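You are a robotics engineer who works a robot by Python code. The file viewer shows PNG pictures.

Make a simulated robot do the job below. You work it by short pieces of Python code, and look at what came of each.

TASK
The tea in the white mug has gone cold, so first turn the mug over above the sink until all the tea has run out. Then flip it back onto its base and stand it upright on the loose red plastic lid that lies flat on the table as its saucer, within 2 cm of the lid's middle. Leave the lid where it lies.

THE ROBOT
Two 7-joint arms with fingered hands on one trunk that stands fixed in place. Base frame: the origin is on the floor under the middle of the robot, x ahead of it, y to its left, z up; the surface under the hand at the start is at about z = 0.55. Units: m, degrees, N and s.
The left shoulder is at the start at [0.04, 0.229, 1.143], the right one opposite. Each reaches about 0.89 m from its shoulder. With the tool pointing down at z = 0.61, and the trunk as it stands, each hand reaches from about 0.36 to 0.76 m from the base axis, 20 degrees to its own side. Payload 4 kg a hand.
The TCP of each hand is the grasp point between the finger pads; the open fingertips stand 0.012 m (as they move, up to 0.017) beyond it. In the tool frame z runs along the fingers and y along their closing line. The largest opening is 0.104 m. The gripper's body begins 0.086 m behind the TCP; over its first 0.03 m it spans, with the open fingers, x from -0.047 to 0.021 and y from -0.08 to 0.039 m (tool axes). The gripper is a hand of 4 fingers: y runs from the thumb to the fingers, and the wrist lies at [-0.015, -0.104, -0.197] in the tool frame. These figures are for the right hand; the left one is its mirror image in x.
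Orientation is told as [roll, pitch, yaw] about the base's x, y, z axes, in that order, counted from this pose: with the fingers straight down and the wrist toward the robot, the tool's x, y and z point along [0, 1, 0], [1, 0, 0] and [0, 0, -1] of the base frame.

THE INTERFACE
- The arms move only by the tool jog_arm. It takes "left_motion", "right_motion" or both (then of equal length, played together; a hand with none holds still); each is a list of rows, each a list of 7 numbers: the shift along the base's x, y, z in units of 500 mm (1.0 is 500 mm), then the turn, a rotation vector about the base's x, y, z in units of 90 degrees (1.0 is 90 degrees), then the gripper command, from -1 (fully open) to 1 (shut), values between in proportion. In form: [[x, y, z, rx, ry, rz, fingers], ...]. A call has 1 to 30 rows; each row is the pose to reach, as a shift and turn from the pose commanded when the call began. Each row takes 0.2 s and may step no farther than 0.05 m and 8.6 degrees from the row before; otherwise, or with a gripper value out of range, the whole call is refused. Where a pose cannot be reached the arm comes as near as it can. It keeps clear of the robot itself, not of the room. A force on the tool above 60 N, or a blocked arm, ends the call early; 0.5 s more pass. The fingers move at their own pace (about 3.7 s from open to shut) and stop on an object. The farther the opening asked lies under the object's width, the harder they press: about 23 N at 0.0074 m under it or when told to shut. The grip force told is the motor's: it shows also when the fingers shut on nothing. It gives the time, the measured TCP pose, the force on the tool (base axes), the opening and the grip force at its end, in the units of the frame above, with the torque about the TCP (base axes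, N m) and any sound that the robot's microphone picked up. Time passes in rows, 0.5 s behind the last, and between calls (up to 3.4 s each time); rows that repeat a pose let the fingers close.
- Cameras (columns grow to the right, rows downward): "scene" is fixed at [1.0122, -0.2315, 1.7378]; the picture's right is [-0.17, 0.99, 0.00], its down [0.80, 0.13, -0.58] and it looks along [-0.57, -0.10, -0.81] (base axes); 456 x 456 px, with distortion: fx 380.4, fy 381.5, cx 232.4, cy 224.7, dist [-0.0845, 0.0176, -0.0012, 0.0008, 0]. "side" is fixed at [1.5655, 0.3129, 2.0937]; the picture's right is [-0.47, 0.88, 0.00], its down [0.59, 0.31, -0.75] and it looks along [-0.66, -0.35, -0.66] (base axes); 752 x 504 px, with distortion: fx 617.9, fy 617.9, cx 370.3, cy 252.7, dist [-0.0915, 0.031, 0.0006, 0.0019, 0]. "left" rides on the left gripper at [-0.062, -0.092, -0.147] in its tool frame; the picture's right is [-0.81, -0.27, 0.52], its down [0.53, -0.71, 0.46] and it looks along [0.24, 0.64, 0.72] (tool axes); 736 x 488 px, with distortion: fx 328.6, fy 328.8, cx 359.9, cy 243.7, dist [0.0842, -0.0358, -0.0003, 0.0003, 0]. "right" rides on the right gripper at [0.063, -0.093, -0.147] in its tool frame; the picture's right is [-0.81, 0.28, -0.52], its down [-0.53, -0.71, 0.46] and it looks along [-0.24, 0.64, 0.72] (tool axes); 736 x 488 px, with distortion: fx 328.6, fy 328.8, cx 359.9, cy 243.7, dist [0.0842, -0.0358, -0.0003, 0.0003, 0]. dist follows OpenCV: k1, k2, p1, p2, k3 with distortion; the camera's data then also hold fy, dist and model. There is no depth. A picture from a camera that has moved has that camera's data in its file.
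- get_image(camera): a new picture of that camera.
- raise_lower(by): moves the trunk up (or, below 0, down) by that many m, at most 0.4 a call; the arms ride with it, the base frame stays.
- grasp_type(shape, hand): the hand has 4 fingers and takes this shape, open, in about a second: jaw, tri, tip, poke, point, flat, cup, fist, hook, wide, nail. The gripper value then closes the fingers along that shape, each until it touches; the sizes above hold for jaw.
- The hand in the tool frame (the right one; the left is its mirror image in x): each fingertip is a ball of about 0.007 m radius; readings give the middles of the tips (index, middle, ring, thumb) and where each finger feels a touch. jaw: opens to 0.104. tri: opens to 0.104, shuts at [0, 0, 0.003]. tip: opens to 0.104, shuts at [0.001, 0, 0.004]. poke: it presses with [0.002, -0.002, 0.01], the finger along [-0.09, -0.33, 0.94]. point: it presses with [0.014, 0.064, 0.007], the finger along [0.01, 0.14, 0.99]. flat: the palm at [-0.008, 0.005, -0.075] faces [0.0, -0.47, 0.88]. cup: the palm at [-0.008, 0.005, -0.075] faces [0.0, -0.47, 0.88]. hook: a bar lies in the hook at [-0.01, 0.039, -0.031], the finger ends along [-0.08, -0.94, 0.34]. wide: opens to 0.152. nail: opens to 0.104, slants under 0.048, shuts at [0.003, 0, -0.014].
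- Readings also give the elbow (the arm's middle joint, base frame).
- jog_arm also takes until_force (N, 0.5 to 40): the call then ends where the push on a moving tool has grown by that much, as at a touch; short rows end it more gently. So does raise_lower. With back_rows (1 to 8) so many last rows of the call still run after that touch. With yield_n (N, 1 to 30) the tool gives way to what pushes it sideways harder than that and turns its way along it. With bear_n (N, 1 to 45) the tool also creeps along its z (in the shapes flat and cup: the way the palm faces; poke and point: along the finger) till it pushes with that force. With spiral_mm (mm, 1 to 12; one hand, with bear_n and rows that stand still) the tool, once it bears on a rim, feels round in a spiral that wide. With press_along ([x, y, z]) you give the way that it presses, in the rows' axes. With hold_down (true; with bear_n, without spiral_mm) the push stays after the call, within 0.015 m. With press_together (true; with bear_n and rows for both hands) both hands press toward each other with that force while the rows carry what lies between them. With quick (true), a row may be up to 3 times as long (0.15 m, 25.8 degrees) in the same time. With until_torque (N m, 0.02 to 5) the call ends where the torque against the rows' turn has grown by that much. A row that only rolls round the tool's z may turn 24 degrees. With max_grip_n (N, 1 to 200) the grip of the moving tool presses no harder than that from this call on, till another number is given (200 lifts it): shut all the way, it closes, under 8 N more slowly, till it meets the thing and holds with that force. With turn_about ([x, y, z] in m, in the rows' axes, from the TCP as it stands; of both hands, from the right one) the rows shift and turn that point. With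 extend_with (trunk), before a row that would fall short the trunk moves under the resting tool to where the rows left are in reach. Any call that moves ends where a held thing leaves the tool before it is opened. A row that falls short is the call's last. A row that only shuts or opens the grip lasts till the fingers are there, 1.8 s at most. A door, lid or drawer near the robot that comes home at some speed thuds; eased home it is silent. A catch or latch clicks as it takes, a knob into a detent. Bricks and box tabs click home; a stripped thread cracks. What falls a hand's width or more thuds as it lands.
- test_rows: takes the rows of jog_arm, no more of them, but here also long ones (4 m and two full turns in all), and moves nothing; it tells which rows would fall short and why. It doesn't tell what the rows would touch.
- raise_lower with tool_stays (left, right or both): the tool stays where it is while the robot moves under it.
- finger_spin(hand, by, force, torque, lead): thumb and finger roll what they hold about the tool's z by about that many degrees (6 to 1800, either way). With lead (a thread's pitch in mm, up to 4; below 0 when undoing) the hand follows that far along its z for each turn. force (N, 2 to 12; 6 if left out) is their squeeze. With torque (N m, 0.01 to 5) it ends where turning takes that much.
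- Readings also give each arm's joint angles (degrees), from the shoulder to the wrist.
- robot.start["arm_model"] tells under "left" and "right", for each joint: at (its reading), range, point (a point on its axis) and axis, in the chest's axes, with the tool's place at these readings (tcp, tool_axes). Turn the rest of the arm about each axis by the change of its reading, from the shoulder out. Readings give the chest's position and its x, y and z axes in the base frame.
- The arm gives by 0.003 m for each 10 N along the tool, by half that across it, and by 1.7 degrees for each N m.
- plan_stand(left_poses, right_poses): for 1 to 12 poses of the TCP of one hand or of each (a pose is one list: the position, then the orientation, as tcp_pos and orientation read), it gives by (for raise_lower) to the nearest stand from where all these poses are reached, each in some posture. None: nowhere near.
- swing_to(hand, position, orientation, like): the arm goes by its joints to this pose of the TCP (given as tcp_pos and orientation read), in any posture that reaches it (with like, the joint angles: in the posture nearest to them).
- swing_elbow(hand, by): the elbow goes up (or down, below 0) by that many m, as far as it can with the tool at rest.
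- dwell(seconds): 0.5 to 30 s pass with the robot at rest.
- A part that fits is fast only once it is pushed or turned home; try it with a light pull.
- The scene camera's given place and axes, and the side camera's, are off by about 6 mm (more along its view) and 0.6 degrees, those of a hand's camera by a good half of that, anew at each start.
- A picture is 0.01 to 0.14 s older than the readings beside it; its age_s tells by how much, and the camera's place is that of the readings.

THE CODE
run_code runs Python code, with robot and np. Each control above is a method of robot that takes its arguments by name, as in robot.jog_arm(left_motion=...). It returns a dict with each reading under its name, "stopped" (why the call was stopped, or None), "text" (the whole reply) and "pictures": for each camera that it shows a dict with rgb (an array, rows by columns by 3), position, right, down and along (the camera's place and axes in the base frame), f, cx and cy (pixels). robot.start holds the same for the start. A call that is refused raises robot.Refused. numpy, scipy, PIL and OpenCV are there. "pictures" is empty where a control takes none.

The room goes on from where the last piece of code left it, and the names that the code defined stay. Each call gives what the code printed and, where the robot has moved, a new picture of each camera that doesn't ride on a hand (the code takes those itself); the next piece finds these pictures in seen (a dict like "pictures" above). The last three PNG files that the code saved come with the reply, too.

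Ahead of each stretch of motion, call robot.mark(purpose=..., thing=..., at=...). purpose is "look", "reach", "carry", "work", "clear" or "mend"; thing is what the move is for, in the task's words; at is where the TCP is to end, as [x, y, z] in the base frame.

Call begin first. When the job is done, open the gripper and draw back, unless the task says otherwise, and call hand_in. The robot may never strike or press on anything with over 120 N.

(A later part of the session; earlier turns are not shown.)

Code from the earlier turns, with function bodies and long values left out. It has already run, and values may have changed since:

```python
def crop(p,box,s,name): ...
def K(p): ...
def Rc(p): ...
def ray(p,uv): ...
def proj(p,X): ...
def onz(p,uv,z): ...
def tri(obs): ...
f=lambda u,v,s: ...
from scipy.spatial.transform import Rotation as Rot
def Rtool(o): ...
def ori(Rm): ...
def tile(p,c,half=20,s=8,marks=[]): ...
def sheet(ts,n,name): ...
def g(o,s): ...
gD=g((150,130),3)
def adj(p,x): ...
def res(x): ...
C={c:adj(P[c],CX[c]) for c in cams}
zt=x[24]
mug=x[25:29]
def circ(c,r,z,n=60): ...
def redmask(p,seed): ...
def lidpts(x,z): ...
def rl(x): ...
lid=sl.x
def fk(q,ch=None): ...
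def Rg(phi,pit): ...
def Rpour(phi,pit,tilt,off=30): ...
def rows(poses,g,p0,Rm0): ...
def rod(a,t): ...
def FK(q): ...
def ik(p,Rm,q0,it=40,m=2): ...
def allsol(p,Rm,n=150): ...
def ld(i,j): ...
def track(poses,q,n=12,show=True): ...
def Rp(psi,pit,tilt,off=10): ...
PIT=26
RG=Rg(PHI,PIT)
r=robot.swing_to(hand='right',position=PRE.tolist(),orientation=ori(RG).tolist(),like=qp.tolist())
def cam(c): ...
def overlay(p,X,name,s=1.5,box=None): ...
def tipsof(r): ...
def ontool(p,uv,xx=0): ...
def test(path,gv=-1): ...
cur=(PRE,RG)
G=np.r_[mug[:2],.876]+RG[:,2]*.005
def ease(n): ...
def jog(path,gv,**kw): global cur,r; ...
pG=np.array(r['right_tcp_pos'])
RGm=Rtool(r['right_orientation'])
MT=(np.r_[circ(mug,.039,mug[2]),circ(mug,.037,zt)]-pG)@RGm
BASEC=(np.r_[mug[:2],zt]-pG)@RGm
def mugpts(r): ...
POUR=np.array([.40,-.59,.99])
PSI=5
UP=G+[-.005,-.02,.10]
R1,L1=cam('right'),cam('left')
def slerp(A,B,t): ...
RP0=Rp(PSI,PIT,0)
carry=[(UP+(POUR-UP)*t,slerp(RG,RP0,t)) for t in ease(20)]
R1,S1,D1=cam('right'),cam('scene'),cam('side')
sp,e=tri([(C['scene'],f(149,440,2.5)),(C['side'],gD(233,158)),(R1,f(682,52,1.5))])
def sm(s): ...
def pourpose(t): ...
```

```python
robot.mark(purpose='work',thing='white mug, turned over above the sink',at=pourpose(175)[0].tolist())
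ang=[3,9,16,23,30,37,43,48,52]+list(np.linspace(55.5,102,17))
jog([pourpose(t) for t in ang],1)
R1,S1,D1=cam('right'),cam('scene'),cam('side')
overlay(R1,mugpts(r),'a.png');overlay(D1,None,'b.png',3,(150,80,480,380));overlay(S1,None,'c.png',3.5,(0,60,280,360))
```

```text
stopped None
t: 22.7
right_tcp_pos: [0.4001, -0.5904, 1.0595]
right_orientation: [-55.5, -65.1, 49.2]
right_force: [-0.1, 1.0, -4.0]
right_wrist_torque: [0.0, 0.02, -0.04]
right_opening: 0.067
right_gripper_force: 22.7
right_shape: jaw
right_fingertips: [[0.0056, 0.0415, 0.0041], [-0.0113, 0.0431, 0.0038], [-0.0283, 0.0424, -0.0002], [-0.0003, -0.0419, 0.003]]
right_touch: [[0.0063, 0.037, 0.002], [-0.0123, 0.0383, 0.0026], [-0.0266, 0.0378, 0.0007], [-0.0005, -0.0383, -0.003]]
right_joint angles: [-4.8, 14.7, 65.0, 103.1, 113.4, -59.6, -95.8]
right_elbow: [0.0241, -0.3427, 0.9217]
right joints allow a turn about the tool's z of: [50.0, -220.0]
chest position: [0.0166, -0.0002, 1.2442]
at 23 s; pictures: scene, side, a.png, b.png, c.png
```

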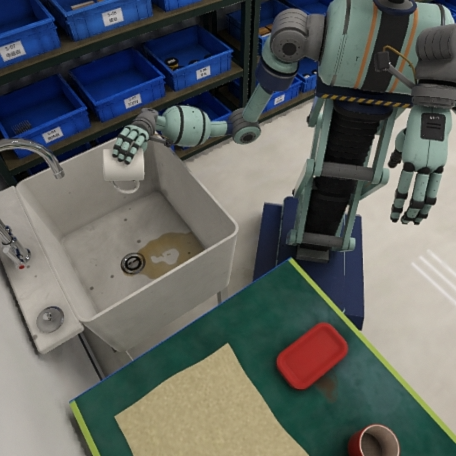

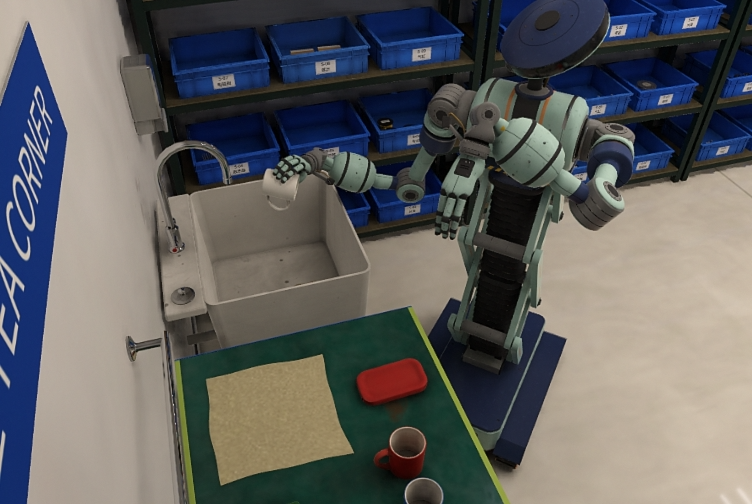

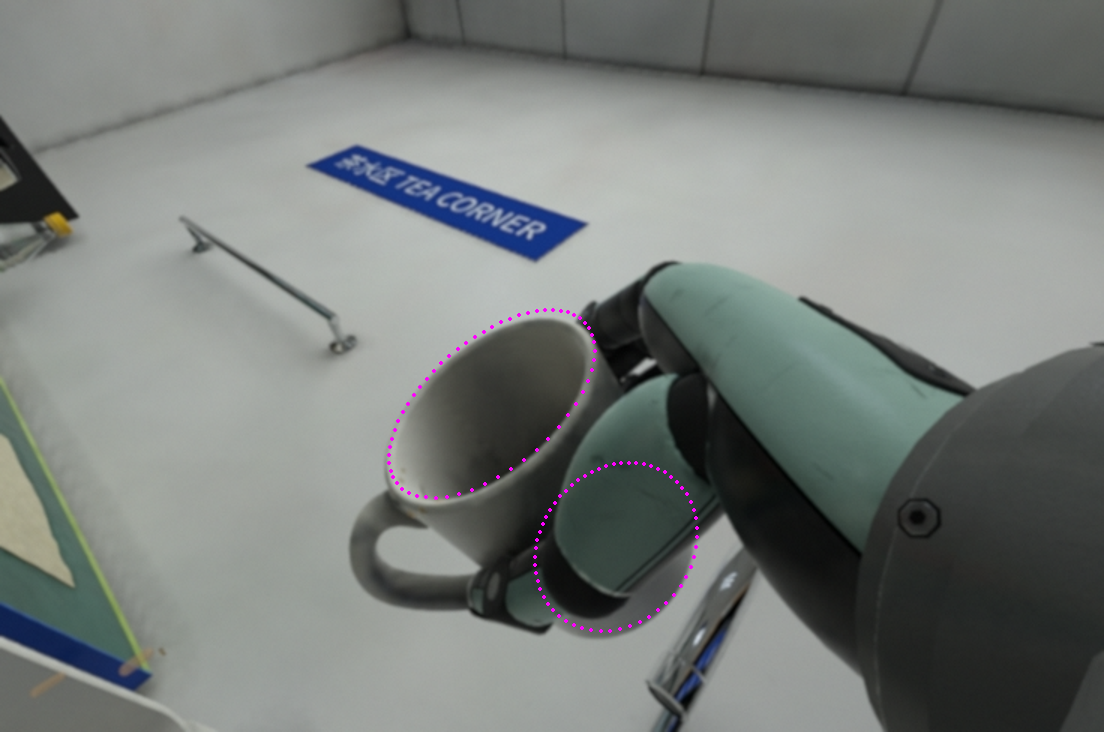

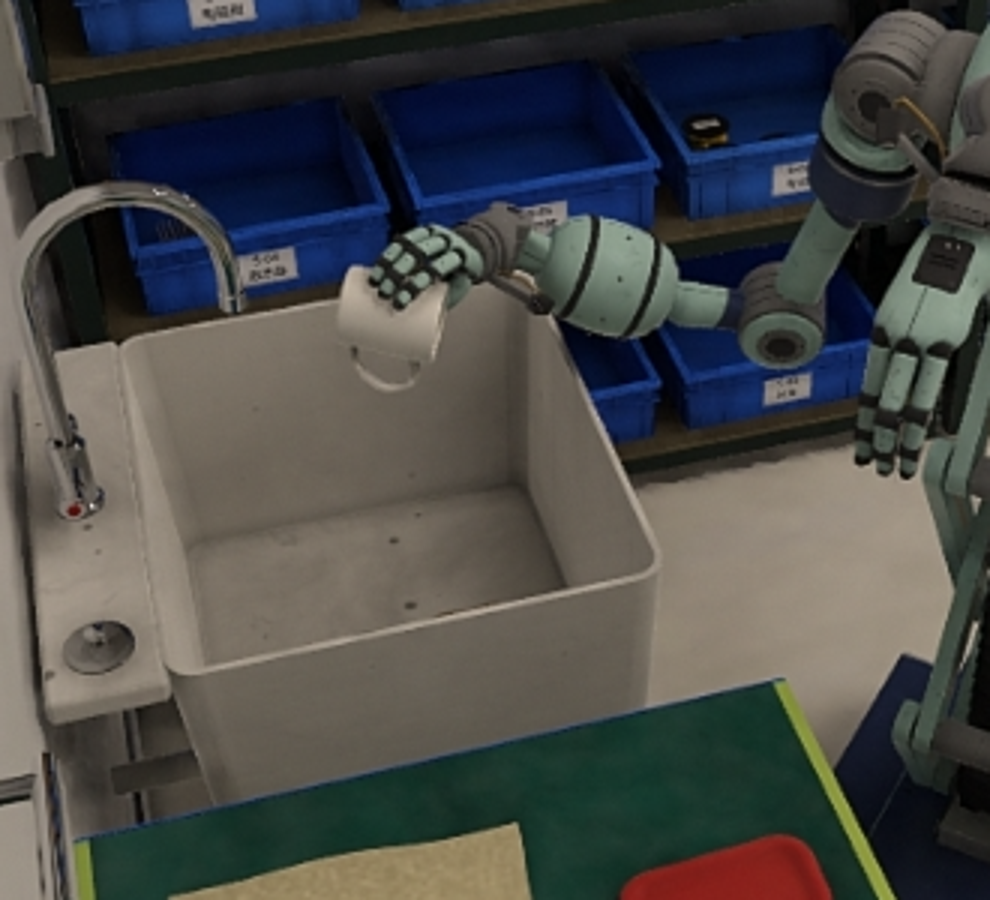

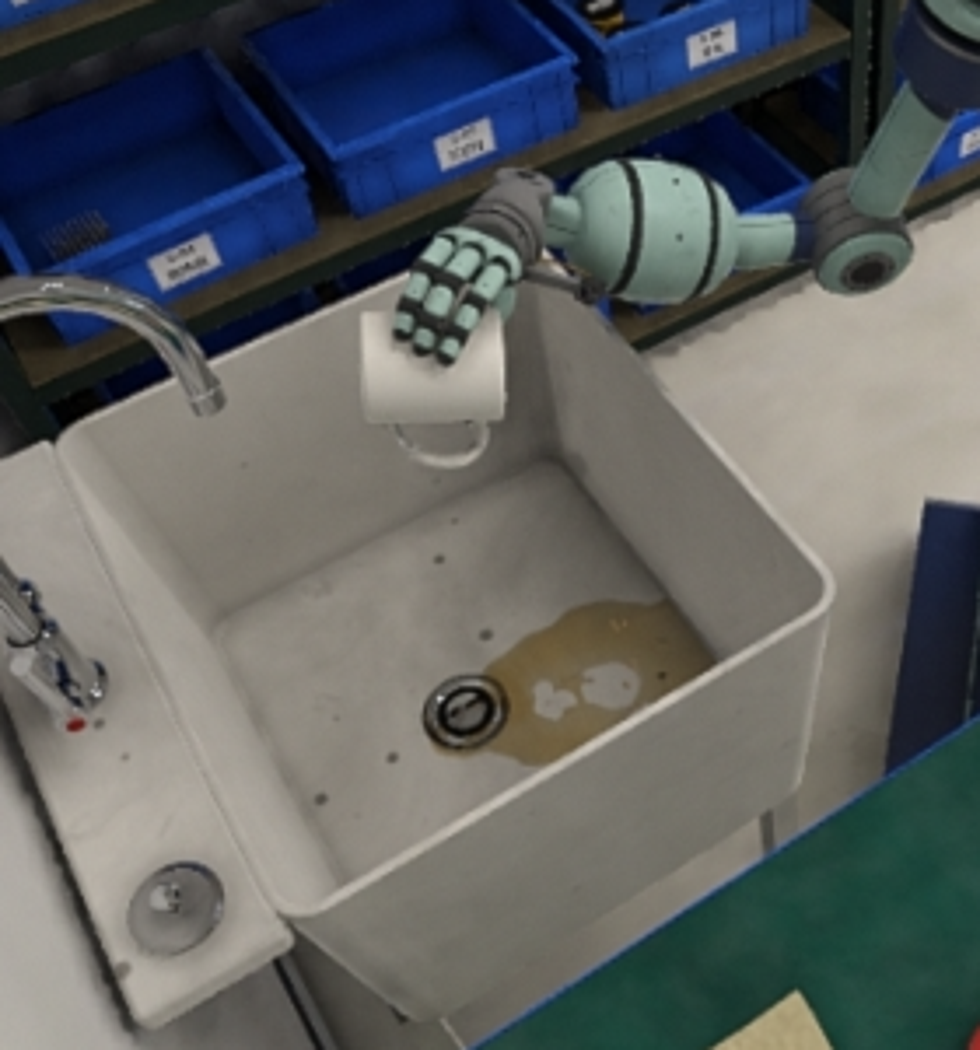

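```python
ang=[106,112,118,124,130,136,142,148,154,160,165,170,173,175]
tt=test([pourpose(t) for t in ang],1);print(tt)
if tt.startswith('every'):
    jog([pourpose(t) for t in ang],1)
    r=robot.dwell(seconds=2);print(r.get('right_mean force'),r['right_force'])
R1,S1,D1=cam('right'),cam('scene'),cam('side')
overlay(R1,mugpts(r),'a.png');overlay(D1,None,'b.png',3,(150,80,480,380))
```

```text
every row is in reach
stopped None
t: 27.8
right_tcp_pos: [0.399, -0.5899, 1.0805]
right_orientation: [-114.0, -4.5, 56.1]
right_force: [0.6, -0.2, -3.4]
right_wrist_torque: [-0.02, -0.02, 0.0]
right_opening: 0.0672
right_gripper_force: 23.1
right_shape: jaw
right_fingertips: [[0.0056, 0.0415, 0.0041], [-0.0113, 0.0431, 0.0038], [-0.027, 0.0421, -0.0005], [0.0011, -0.0426, 0.0028]]
right_touch: [[0.0063, 0.0375, 0.0015], [-0.0113, 0.0383, 0.0032], [-0.0266, 0.0369, 0.0008], [0.0011, -0.0376, -0.0036]]
right_joint angles: [9.6, 2.7, 73.8, 108.7, 98.8, -73.9, -171.8]
right_elbow: [0.1058, -0.2709, 0.9108]
right joints allow a turn about the tool's z of: [160.0, 0.0]
chest position: [0.0161, -0.0011, 1.2453]
[0.04, -0.1, -2.94] [0.0, 0.3, -3.2]
at 30 s; pictures: scene, side, a.png, b.png
```

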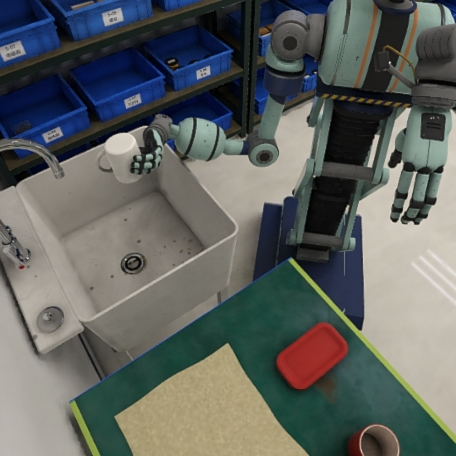

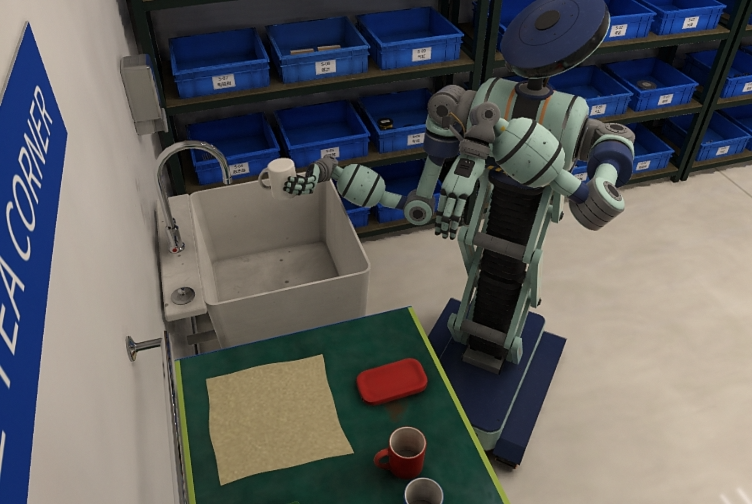

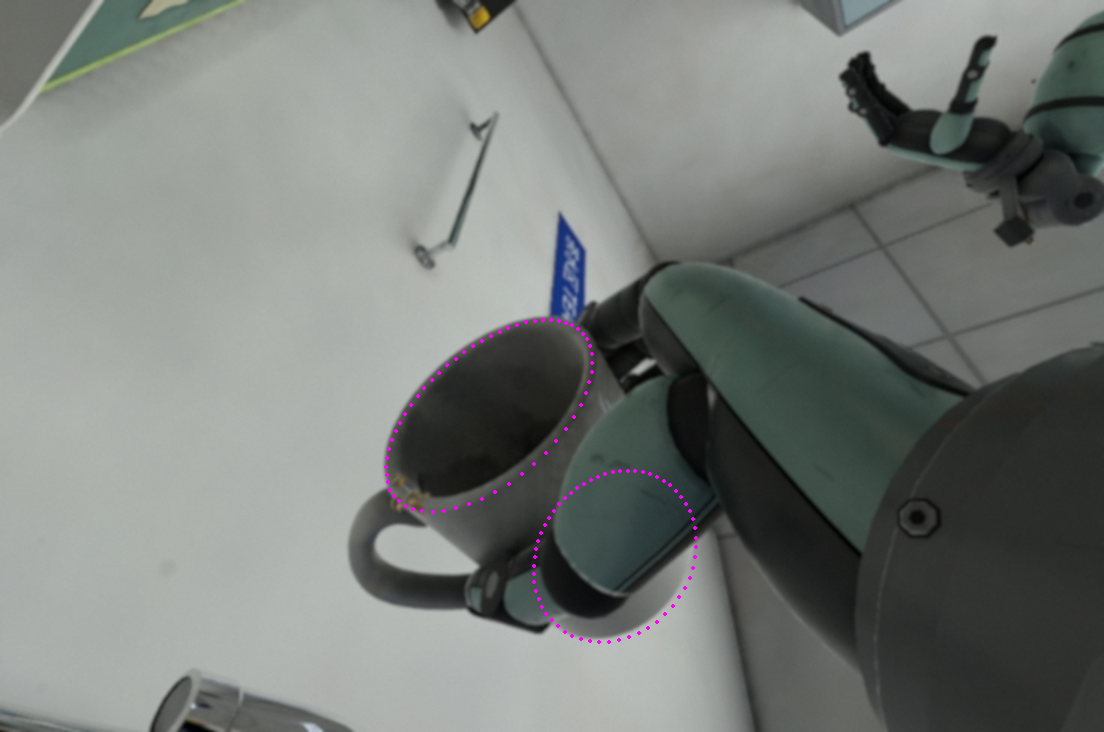

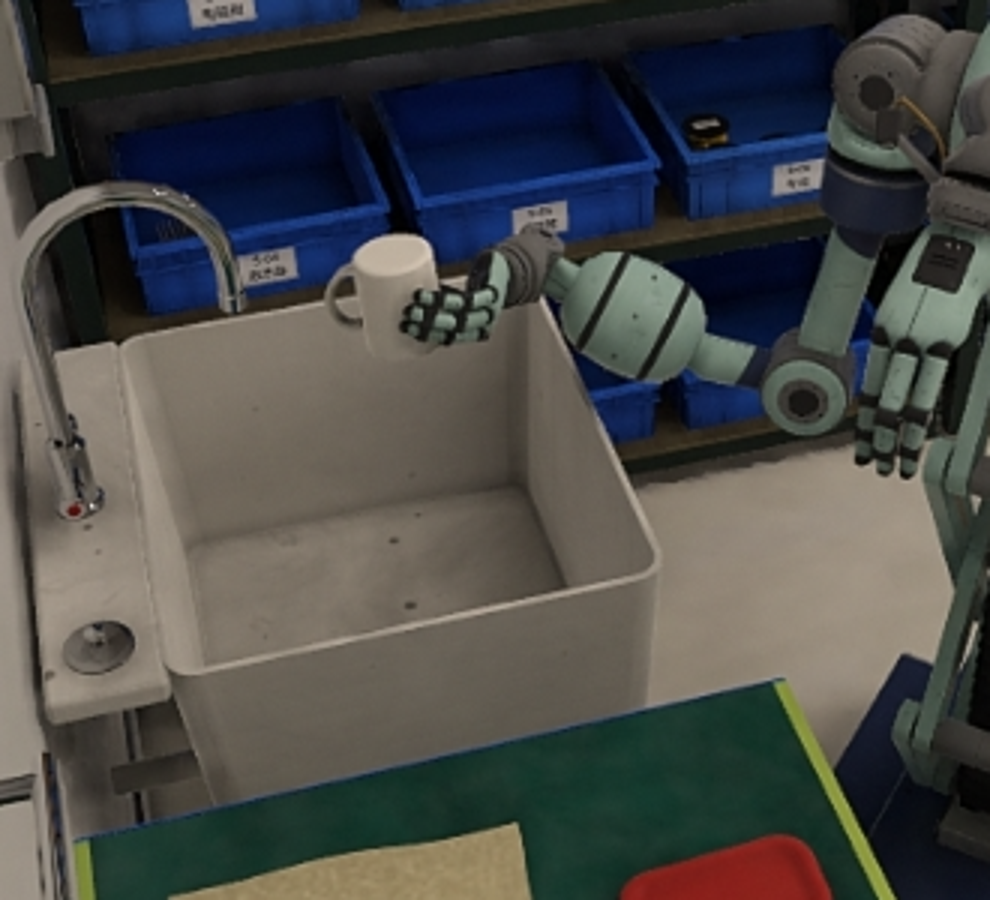

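```python
RL=Rg(85,PIT)
PL=np.r_[lid[:2],.838]-RL@BASEC
HOV=PL+[0,0,.025]
back=[pourpose(t) for t in [172,166]+list(np.linspace(159,8,22))+[2.5,0]]
def bez(Ps,t):
    Ps=[np.array(p,float) for p in Ps]
    while len(Ps)>1:Ps=[a+(b-a)*t for a,b in zip(Ps,Ps[1:])]
    return Ps[0]
carry=[(bez([POUR,POUR+[.10,.2,.0],np.r_[HOV[:2],1.01],HOV],t),slerp(RP0,RL,sm(t*1.1))) for t in ease(24)]
def steps(path):
    pp=[cur]+path;return max(np.linalg.norm(a[0]-b[0]) for a,b in zip(pp,pp[1:])),max(np.degrees(Rot.from_matrix(a[1]@b[1].T).magnitude()) for a,b in zip(pp,pp[1:]))
print(PL,steps(back+carry))
tt=test(back[1::2]+carry[2::3]+[(PL,RL)],1);print(tt)
if tt.startswith('every'):
    robot.mark(purpose='work',thing='white mug, flipped back upright',at=POUR.tolist())
    jog(back,1)
    if r['stopped'] is None and abs(r['right_opening']-.067)<.003:
        robot.mark(purpose='carry',thing='white mug onto the red plastic lid',at=PL.tolist())
        jog(carry,1)
R1,S1,L1,D1=cam('right'),cam('scene'),cam('left'),cam('side')
X=np.r_[mugpts(r),lidpts(lid,lid[6])]
overlay(R1,X,'a.png');overlay(L1,X,'b.png',4,(400,200,660,420))
sheet([tile(p,proj(p,HOV-[0,0,.03])[0],50,6,proj(p,X[::2])) for p in (S1,D1)],2,'c.png')
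```

```text
[ 0.7135 -0.0736  0.8918] (np.float64(0.0483884892092916), np.float64(8.08836707486698))
every row is in reach
stopped None
t: 35.4
right_tcp_pos: [0.3988, -0.5899, 0.9901]
right_orientation: [63.8, 0.4, -44.2]
right_force: [1.3, -0.7, -2.8]
right_wrist_torque: [0.02, -0.02, 0.0]
right_opening: 0.0672
right_gripper_force: 23.1
right_shape: jaw
right_fingertips: [[0.0056, 0.0415, 0.0041], [-0.0113, 0.0431, 0.0038], [-0.0287, 0.0431, 0.0006], [-0.0013, -0.0419, 0.0028]]
right_touch: [[0.0059, 0.0377, 0.0018], [-0.0113, 0.0377, 0.0033], [-0.0268, 0.0385, 0.0007], [-0.0007, -0.0385, -0.0033]]
right_joint angles: [-11.0, 28.2, 60.0, 98.6, 81.0, -70.5, 21.9]
right_elbow: [0.0, -0.4157, 0.9558]
right joints allow a turn about the tool's z of: [160.0, -100.0]
chest position: [0.017, -0.0009, 1.2448]
stopped None
t: 40.7
right_tcp_pos: [0.7128, -0.0727, 0.9172]
right_orientation: [63.9, 0.2, -5.1]
right_force: [0.5, -0.1, -3.0]
right_wrist_torque: [0.0, -0.01, -0.02]
right_opening: 0.0671
right_gripper_force: 23.2
right_shape: jaw
right_fingertips: [[0.0056, 0.0415, 0.0041], [-0.0113, 0.0431, 0.0038], [-0.0264, 0.0429, 0.0003], [-0.0013, -0.0419, 0.0028]]
right_touch: [[0.0052, 0.0371, 0.0021], [-0.0111, 0.039, 0.0033], [-0.0274, 0.0379, 0.0015], [-0.0014, -0.0378, -0.0034]]
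right_joint angles: [36.2, 10.6, -15.1, 63.8, 69.1, -44.9, 17.1]
right_elbow: [0.2657, -0.2827, 0.9889]
right joints allow a turn about the tool's z of: [90.0, -30.0]
chest position: [0.0179, 0.0003, 1.2435]
at 41 s; pictures: scene, side, a.png, b.png, c.png
```

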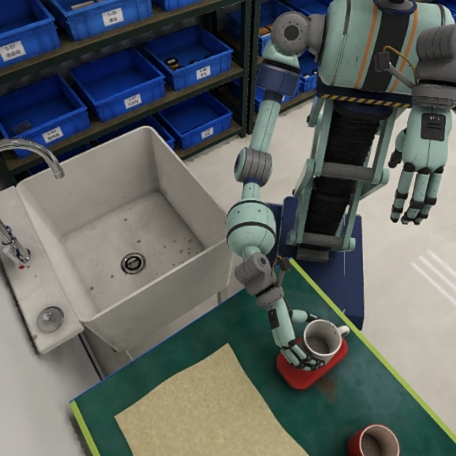

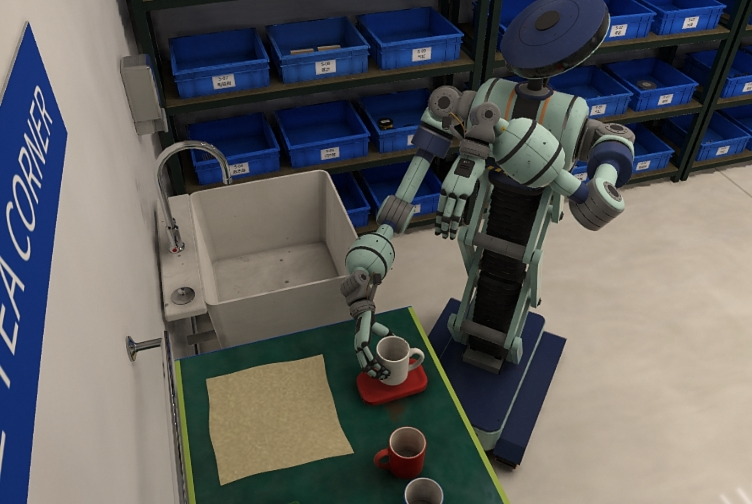

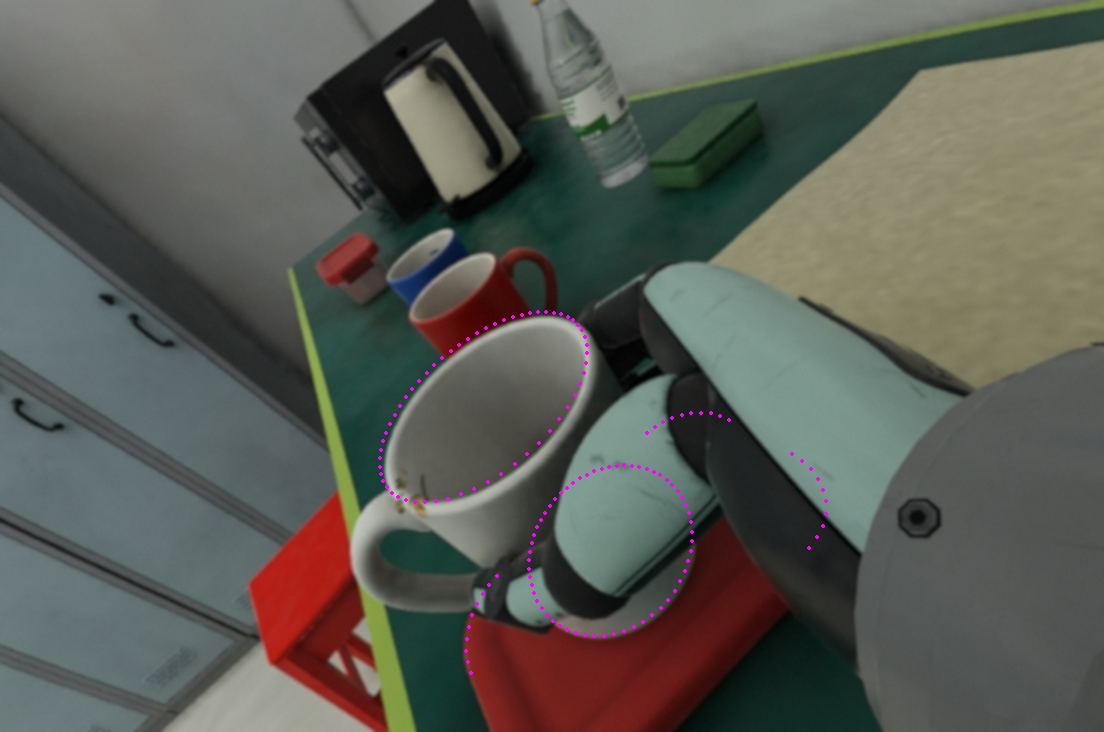

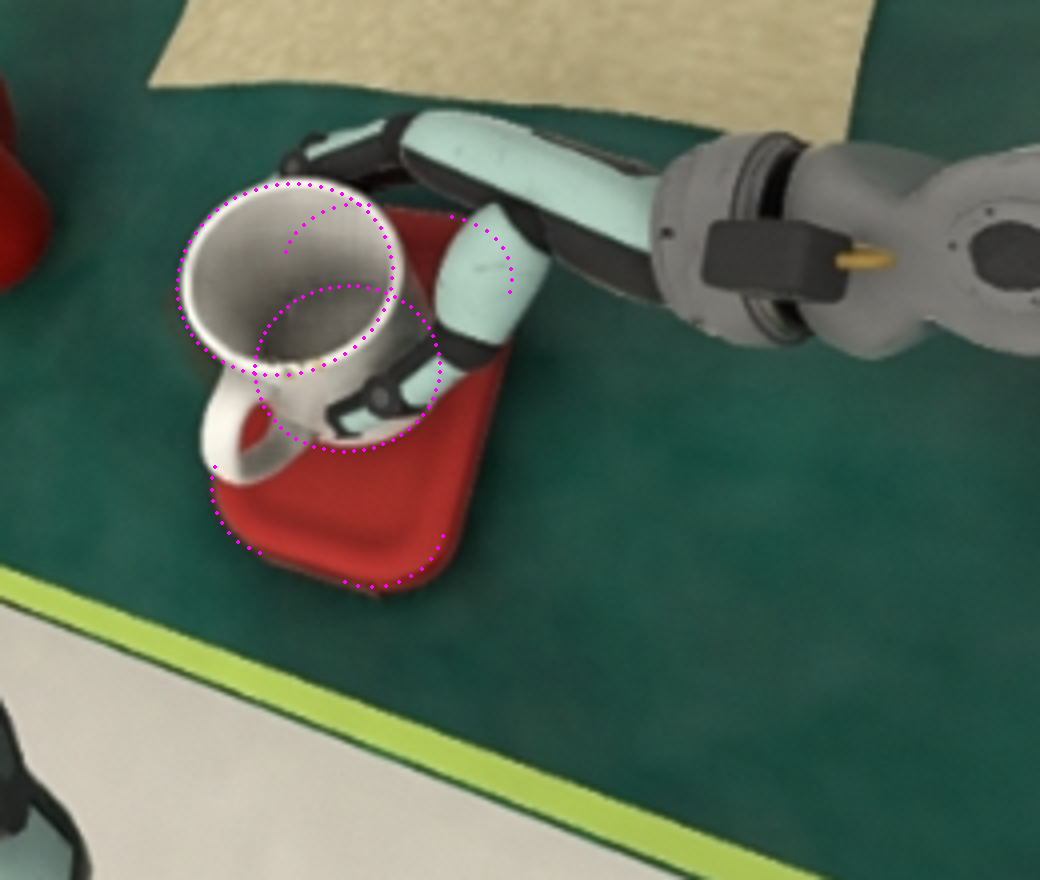

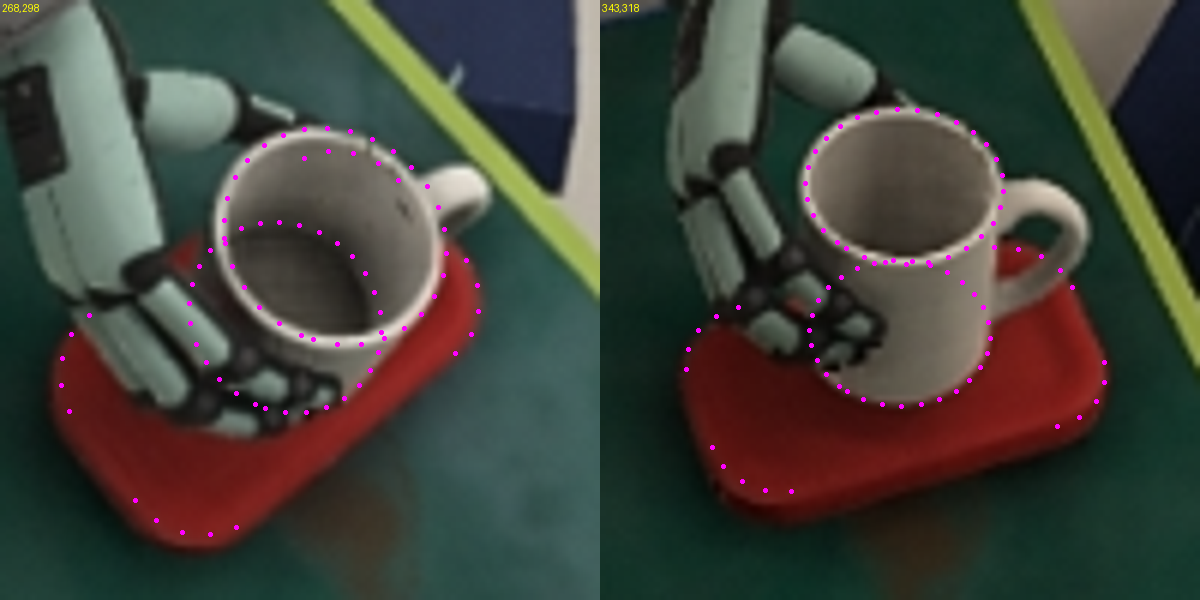

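```python
robot.mark(purpose='carry',thing='white mug onto the red plastic lid',at=PL.tolist())
dz=[.005,.010,.014,.017]+list(np.arange(.019,.0401,.002))
jog([(HOV+[.001,0,-d],RL) for d in dz],1,until_force=3.0)
R1,S1,L1,D1=cam('right'),cam('scene'),cam('left'),cam('side')
X=np.r_[mugpts(r),lidpts(lid,lid[6])]
overlay(R1,X,'a.png');overlay(L1,None,'b.png',4,(400,200,660,420))
sheet([tile(p,proj(p,HOV-[0,0,.05])[0],50,6) for p in (S1,D1)],2,'c.png')
```

```text
stopped stopped in row 10 (right hand): the force on the tool changed by as much as was asked; the commanded pose now lies on the row's line, as far along as the tool got
t: 43.2
right_tcp_pos: [0.7149, -0.0734, 0.8921]
right_orientation: [63.8, 0.1, -5.1]
right_force: [0.2, 0.1, -1.3]
right_wrist_torque: [0.01, 0.02, 0.03]
right_opening: 0.0668
right_gripper_force: 22.9
right_shape: jaw
right_fingertips: [[0.0056, 0.0415, 0.0041], [-0.0113, 0.0431, 0.0038], [-0.027, 0.042, -0.0004], [0.0009, -0.0421, 0.0031]]
right_touch: [[0.0063, 0.0383, 0.0023], [-0.0111, 0.039, 0.0031], [-0.0274, 0.0382, 0.0015], [0.0013, -0.0375, -0.003]]
right_joint angles: [36.3, 9.4, -14.2, 59.0, 72.0, -43.7, 11.0]
right_elbow: [0.2653, -0.2775, 0.9849]
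right joints allow a turn about the tool's z of: [80.0, -30.0]
chest position: [0.0177, 0.0003, 1.2435]
stopped in row 10 (right hand): the force on the tool changed by as much as was asked; the commanded pose now lies on the row's line, as far along as the tool got
at 43 s; pictures: scene, side, a.png, b.png, c.png
```

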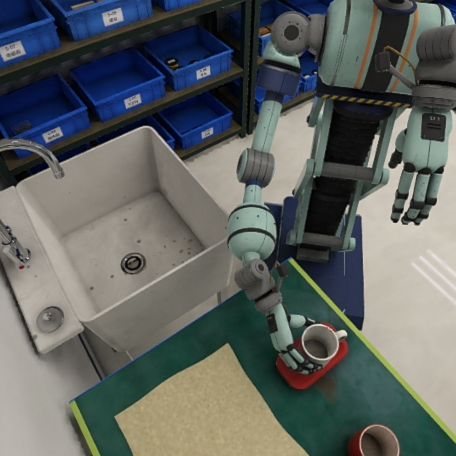

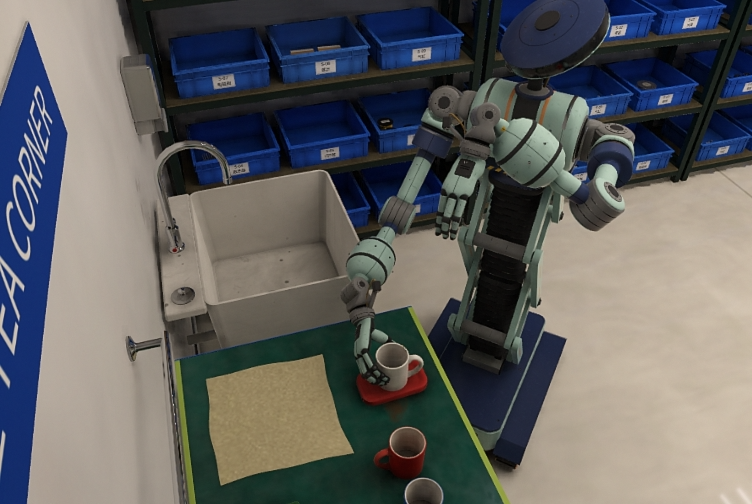

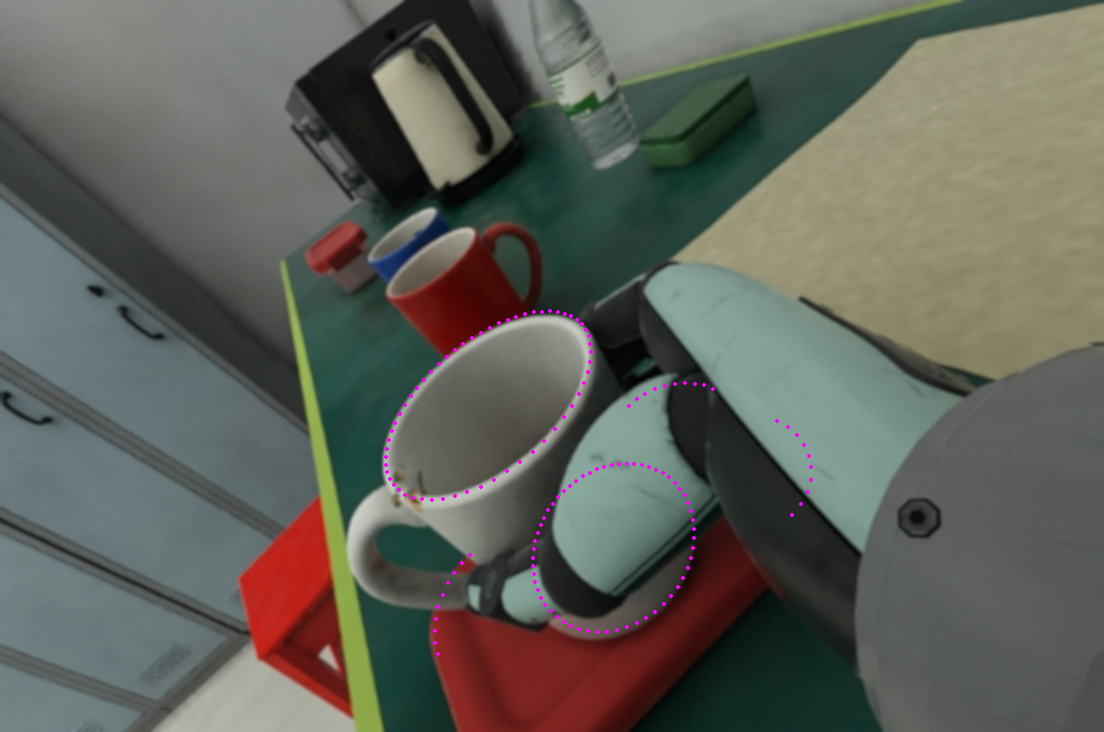

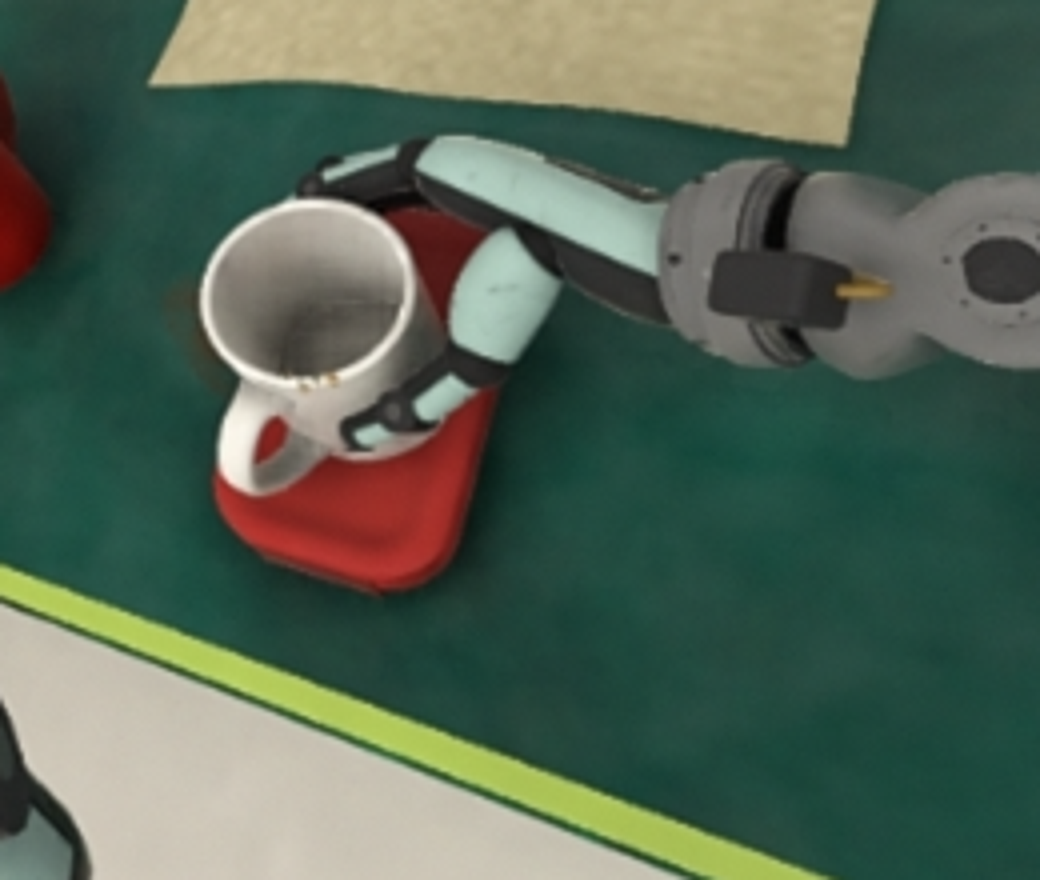

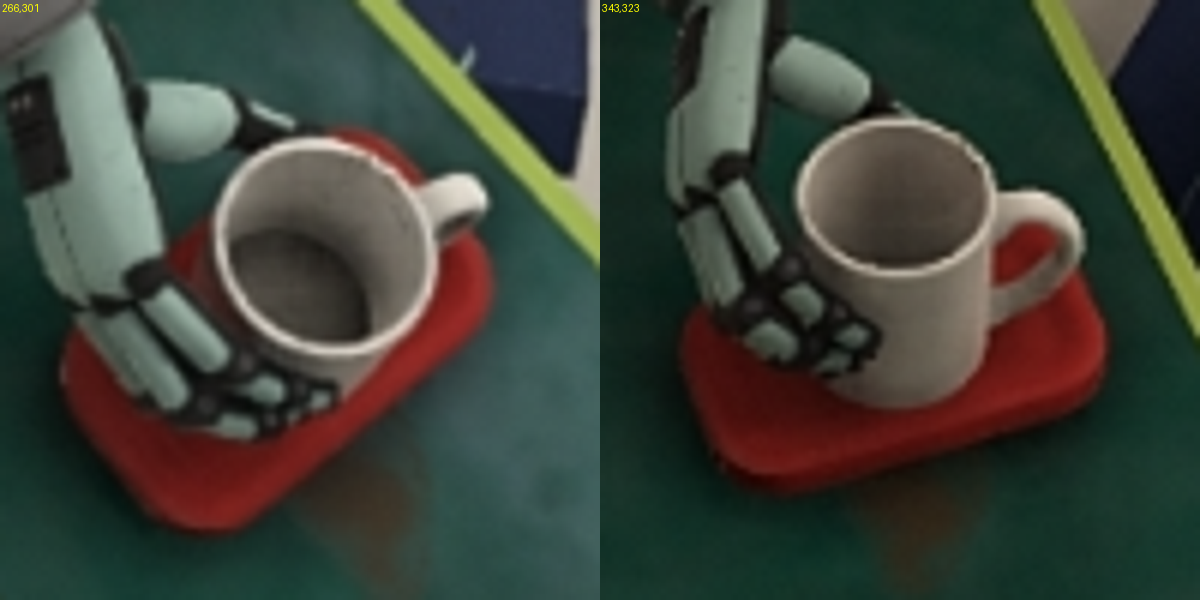

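```python
p,Rm=cur
END=p-Rm[:,2]*.15+[0,0,.05]
robot.mark(purpose='clear',thing='white mug',at=END.tolist())
jog([(p,Rm)],-1)
if r['stopped'] is None and r['right_opening']>.097:
    jog([(p-Rm[:,2]*.15*t+np.array([0,0,.05])*t*t,Rm) for t in ease(9)],-1)
R1,S1,L1,D1=cam('right'),cam('scene'),cam('left'),cam('side')
X=np.r_[circ(lid,.038,.838+.0943),lidpts(lid,lid[6])]
overlay(R1,X,'a.png');overlay(L1,X,'b.png',4,(400,200,660,420))
sheet([tile(p,proj(p,HOV-[0,0,.05])[0],50,6,proj(p,X[::2])) for p in (S1,D1)],2,'c.png')
```

```text
stopped None
t: 46.1
right_tcp_pos: [0.7139, -0.0748, 0.894]
right_orientation: [63.8, 0.0, -5.2]
right_force: [0.4, -0.1, -0.9]
right_mean force: [0.41, -0.23, -0.28]
right_wrist_torque: [0.02, 0.04, -0.02]
right_opening: 0.0962
right_gripper_force: 0.0
right_shape: jaw
right_fingertips: [[0.0064, 0.0581, 0.0034], [-0.0107, 0.0593, 0.0039], [-0.0278, 0.0591, -0.0001], [0.0007, -0.0592, 0.0025]]
right_joint angles: [36.3, 9.5, -14.2, 59.1, 72.0, -43.7, 11.1]
right_elbow: [0.2653, -0.2775, 0.9849]
right joints allow a turn about the tool's z of: [80.0, -30.0]
chest position: [0.0174, 0.0004, 1.2435]
at 47 s; pictures: scene, side, a.png, b.png, c.png
```

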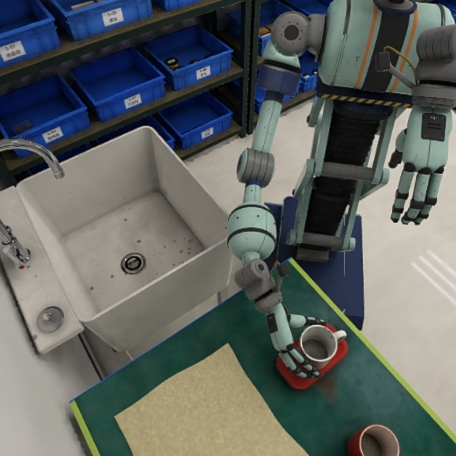

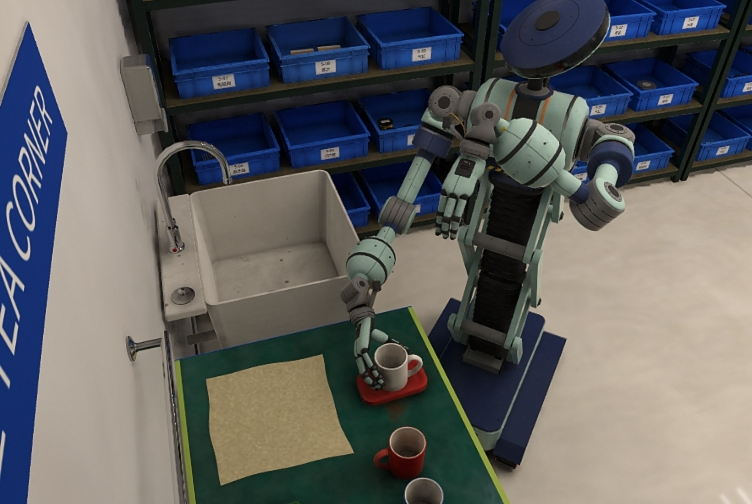

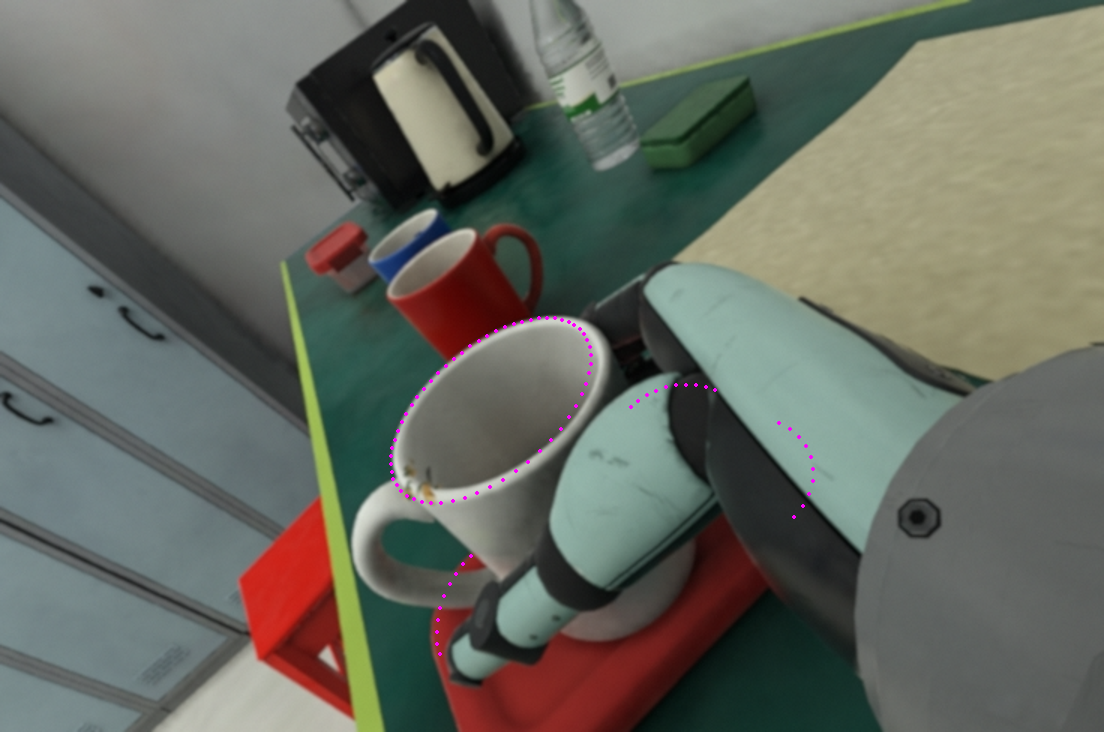

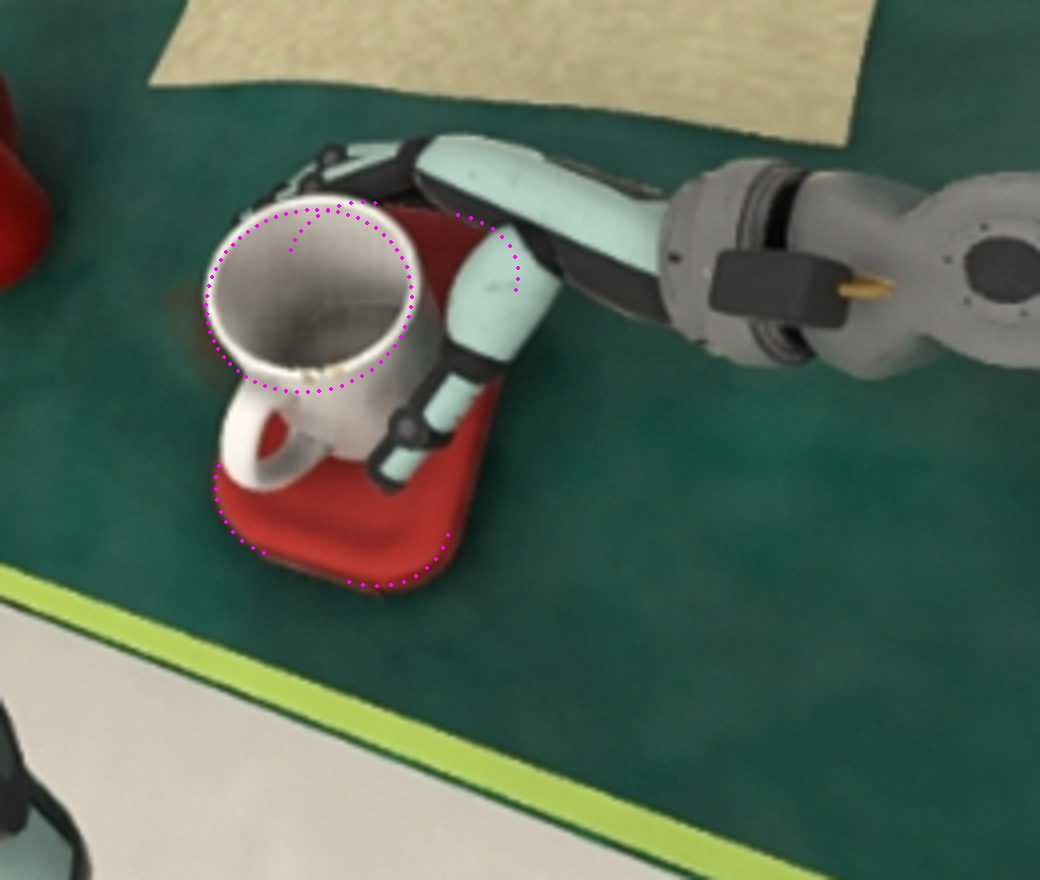

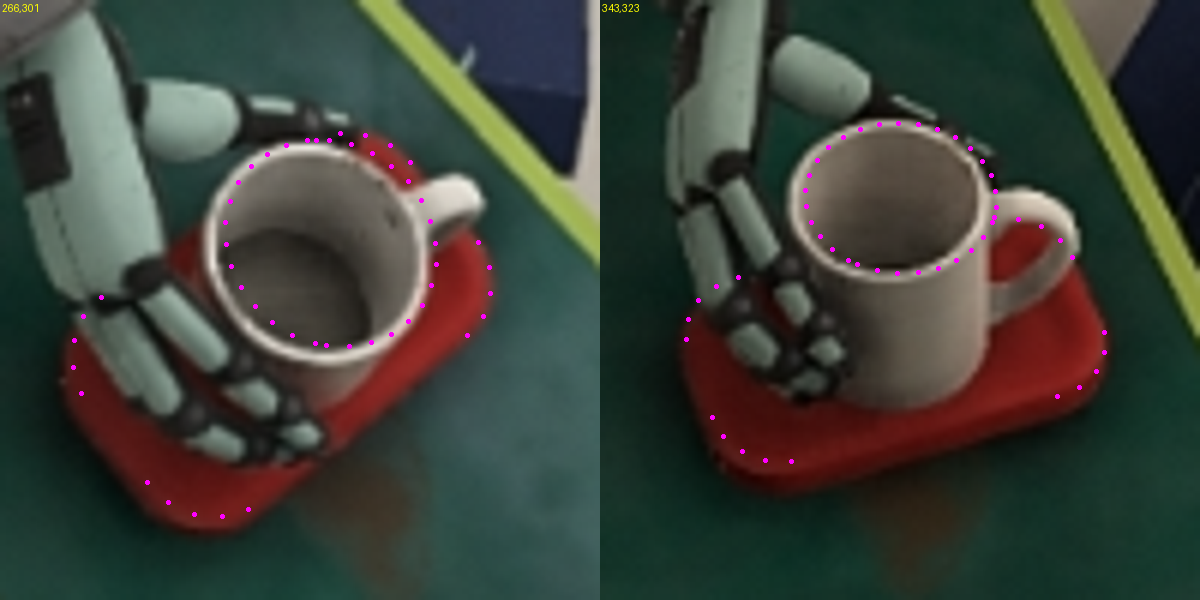

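```python
robot.mark(purpose='clear',thing='white mug',at=END.tolist())
jog([(p-Rm[:,2]*.15*t+np.array([0,0,.05])*t*t,Rm) for t in ease(10)],-1)
R1,S1,L1,D1=cam('right'),cam('scene'),cam('left'),cam('side')
X=np.r_[circ(lid,.038,.838+.0943),circ(lid,.036,.838),lidpts(lid,lid[6])]
overlay(R1,X[::2],'a.png',4,(150,280,450,488));overlay(L1,X[::2],'b.png',6,(430,230,560,370))
sheet([tile(p_,proj(p_,HOV-[0,0,.05])[0],50,6,proj(p_,X[::3])) for p_ in (S1,D1)],2,'c.png')
```

```text
stopped None
t: 49.1
right_tcp_pos: [0.7032, -0.2069, 1.0098]
right_orientation: [63.8, 0.0, -5.2]
right_force: [-0.1, -0.2, 0.1]
right_wrist_torque: [0.01, -0.01, 0.01]
right_opening: 0.0962
right_gripper_force: 0.0
right_shape: jaw
right_fingertips: [[0.0064, 0.0581, 0.0034], [-0.0107, 0.0593, 0.0039], [-0.0278, 0.0591, -0.0001], [0.0007, -0.0592, 0.0025]]
right_joint angles: [38.6, 24.2, -8.2, 71.8, 76.2, -58.8, 21.5]
right_elbow: [0.2599, -0.3653, 1.0162]
right joints allow a turn about the tool's z of: [90.0, -50.0]
chest position: [0.0175, 0.0004, 1.2435]
at 50 s; pictures: scene, side, a.png, b.png, c.png
```

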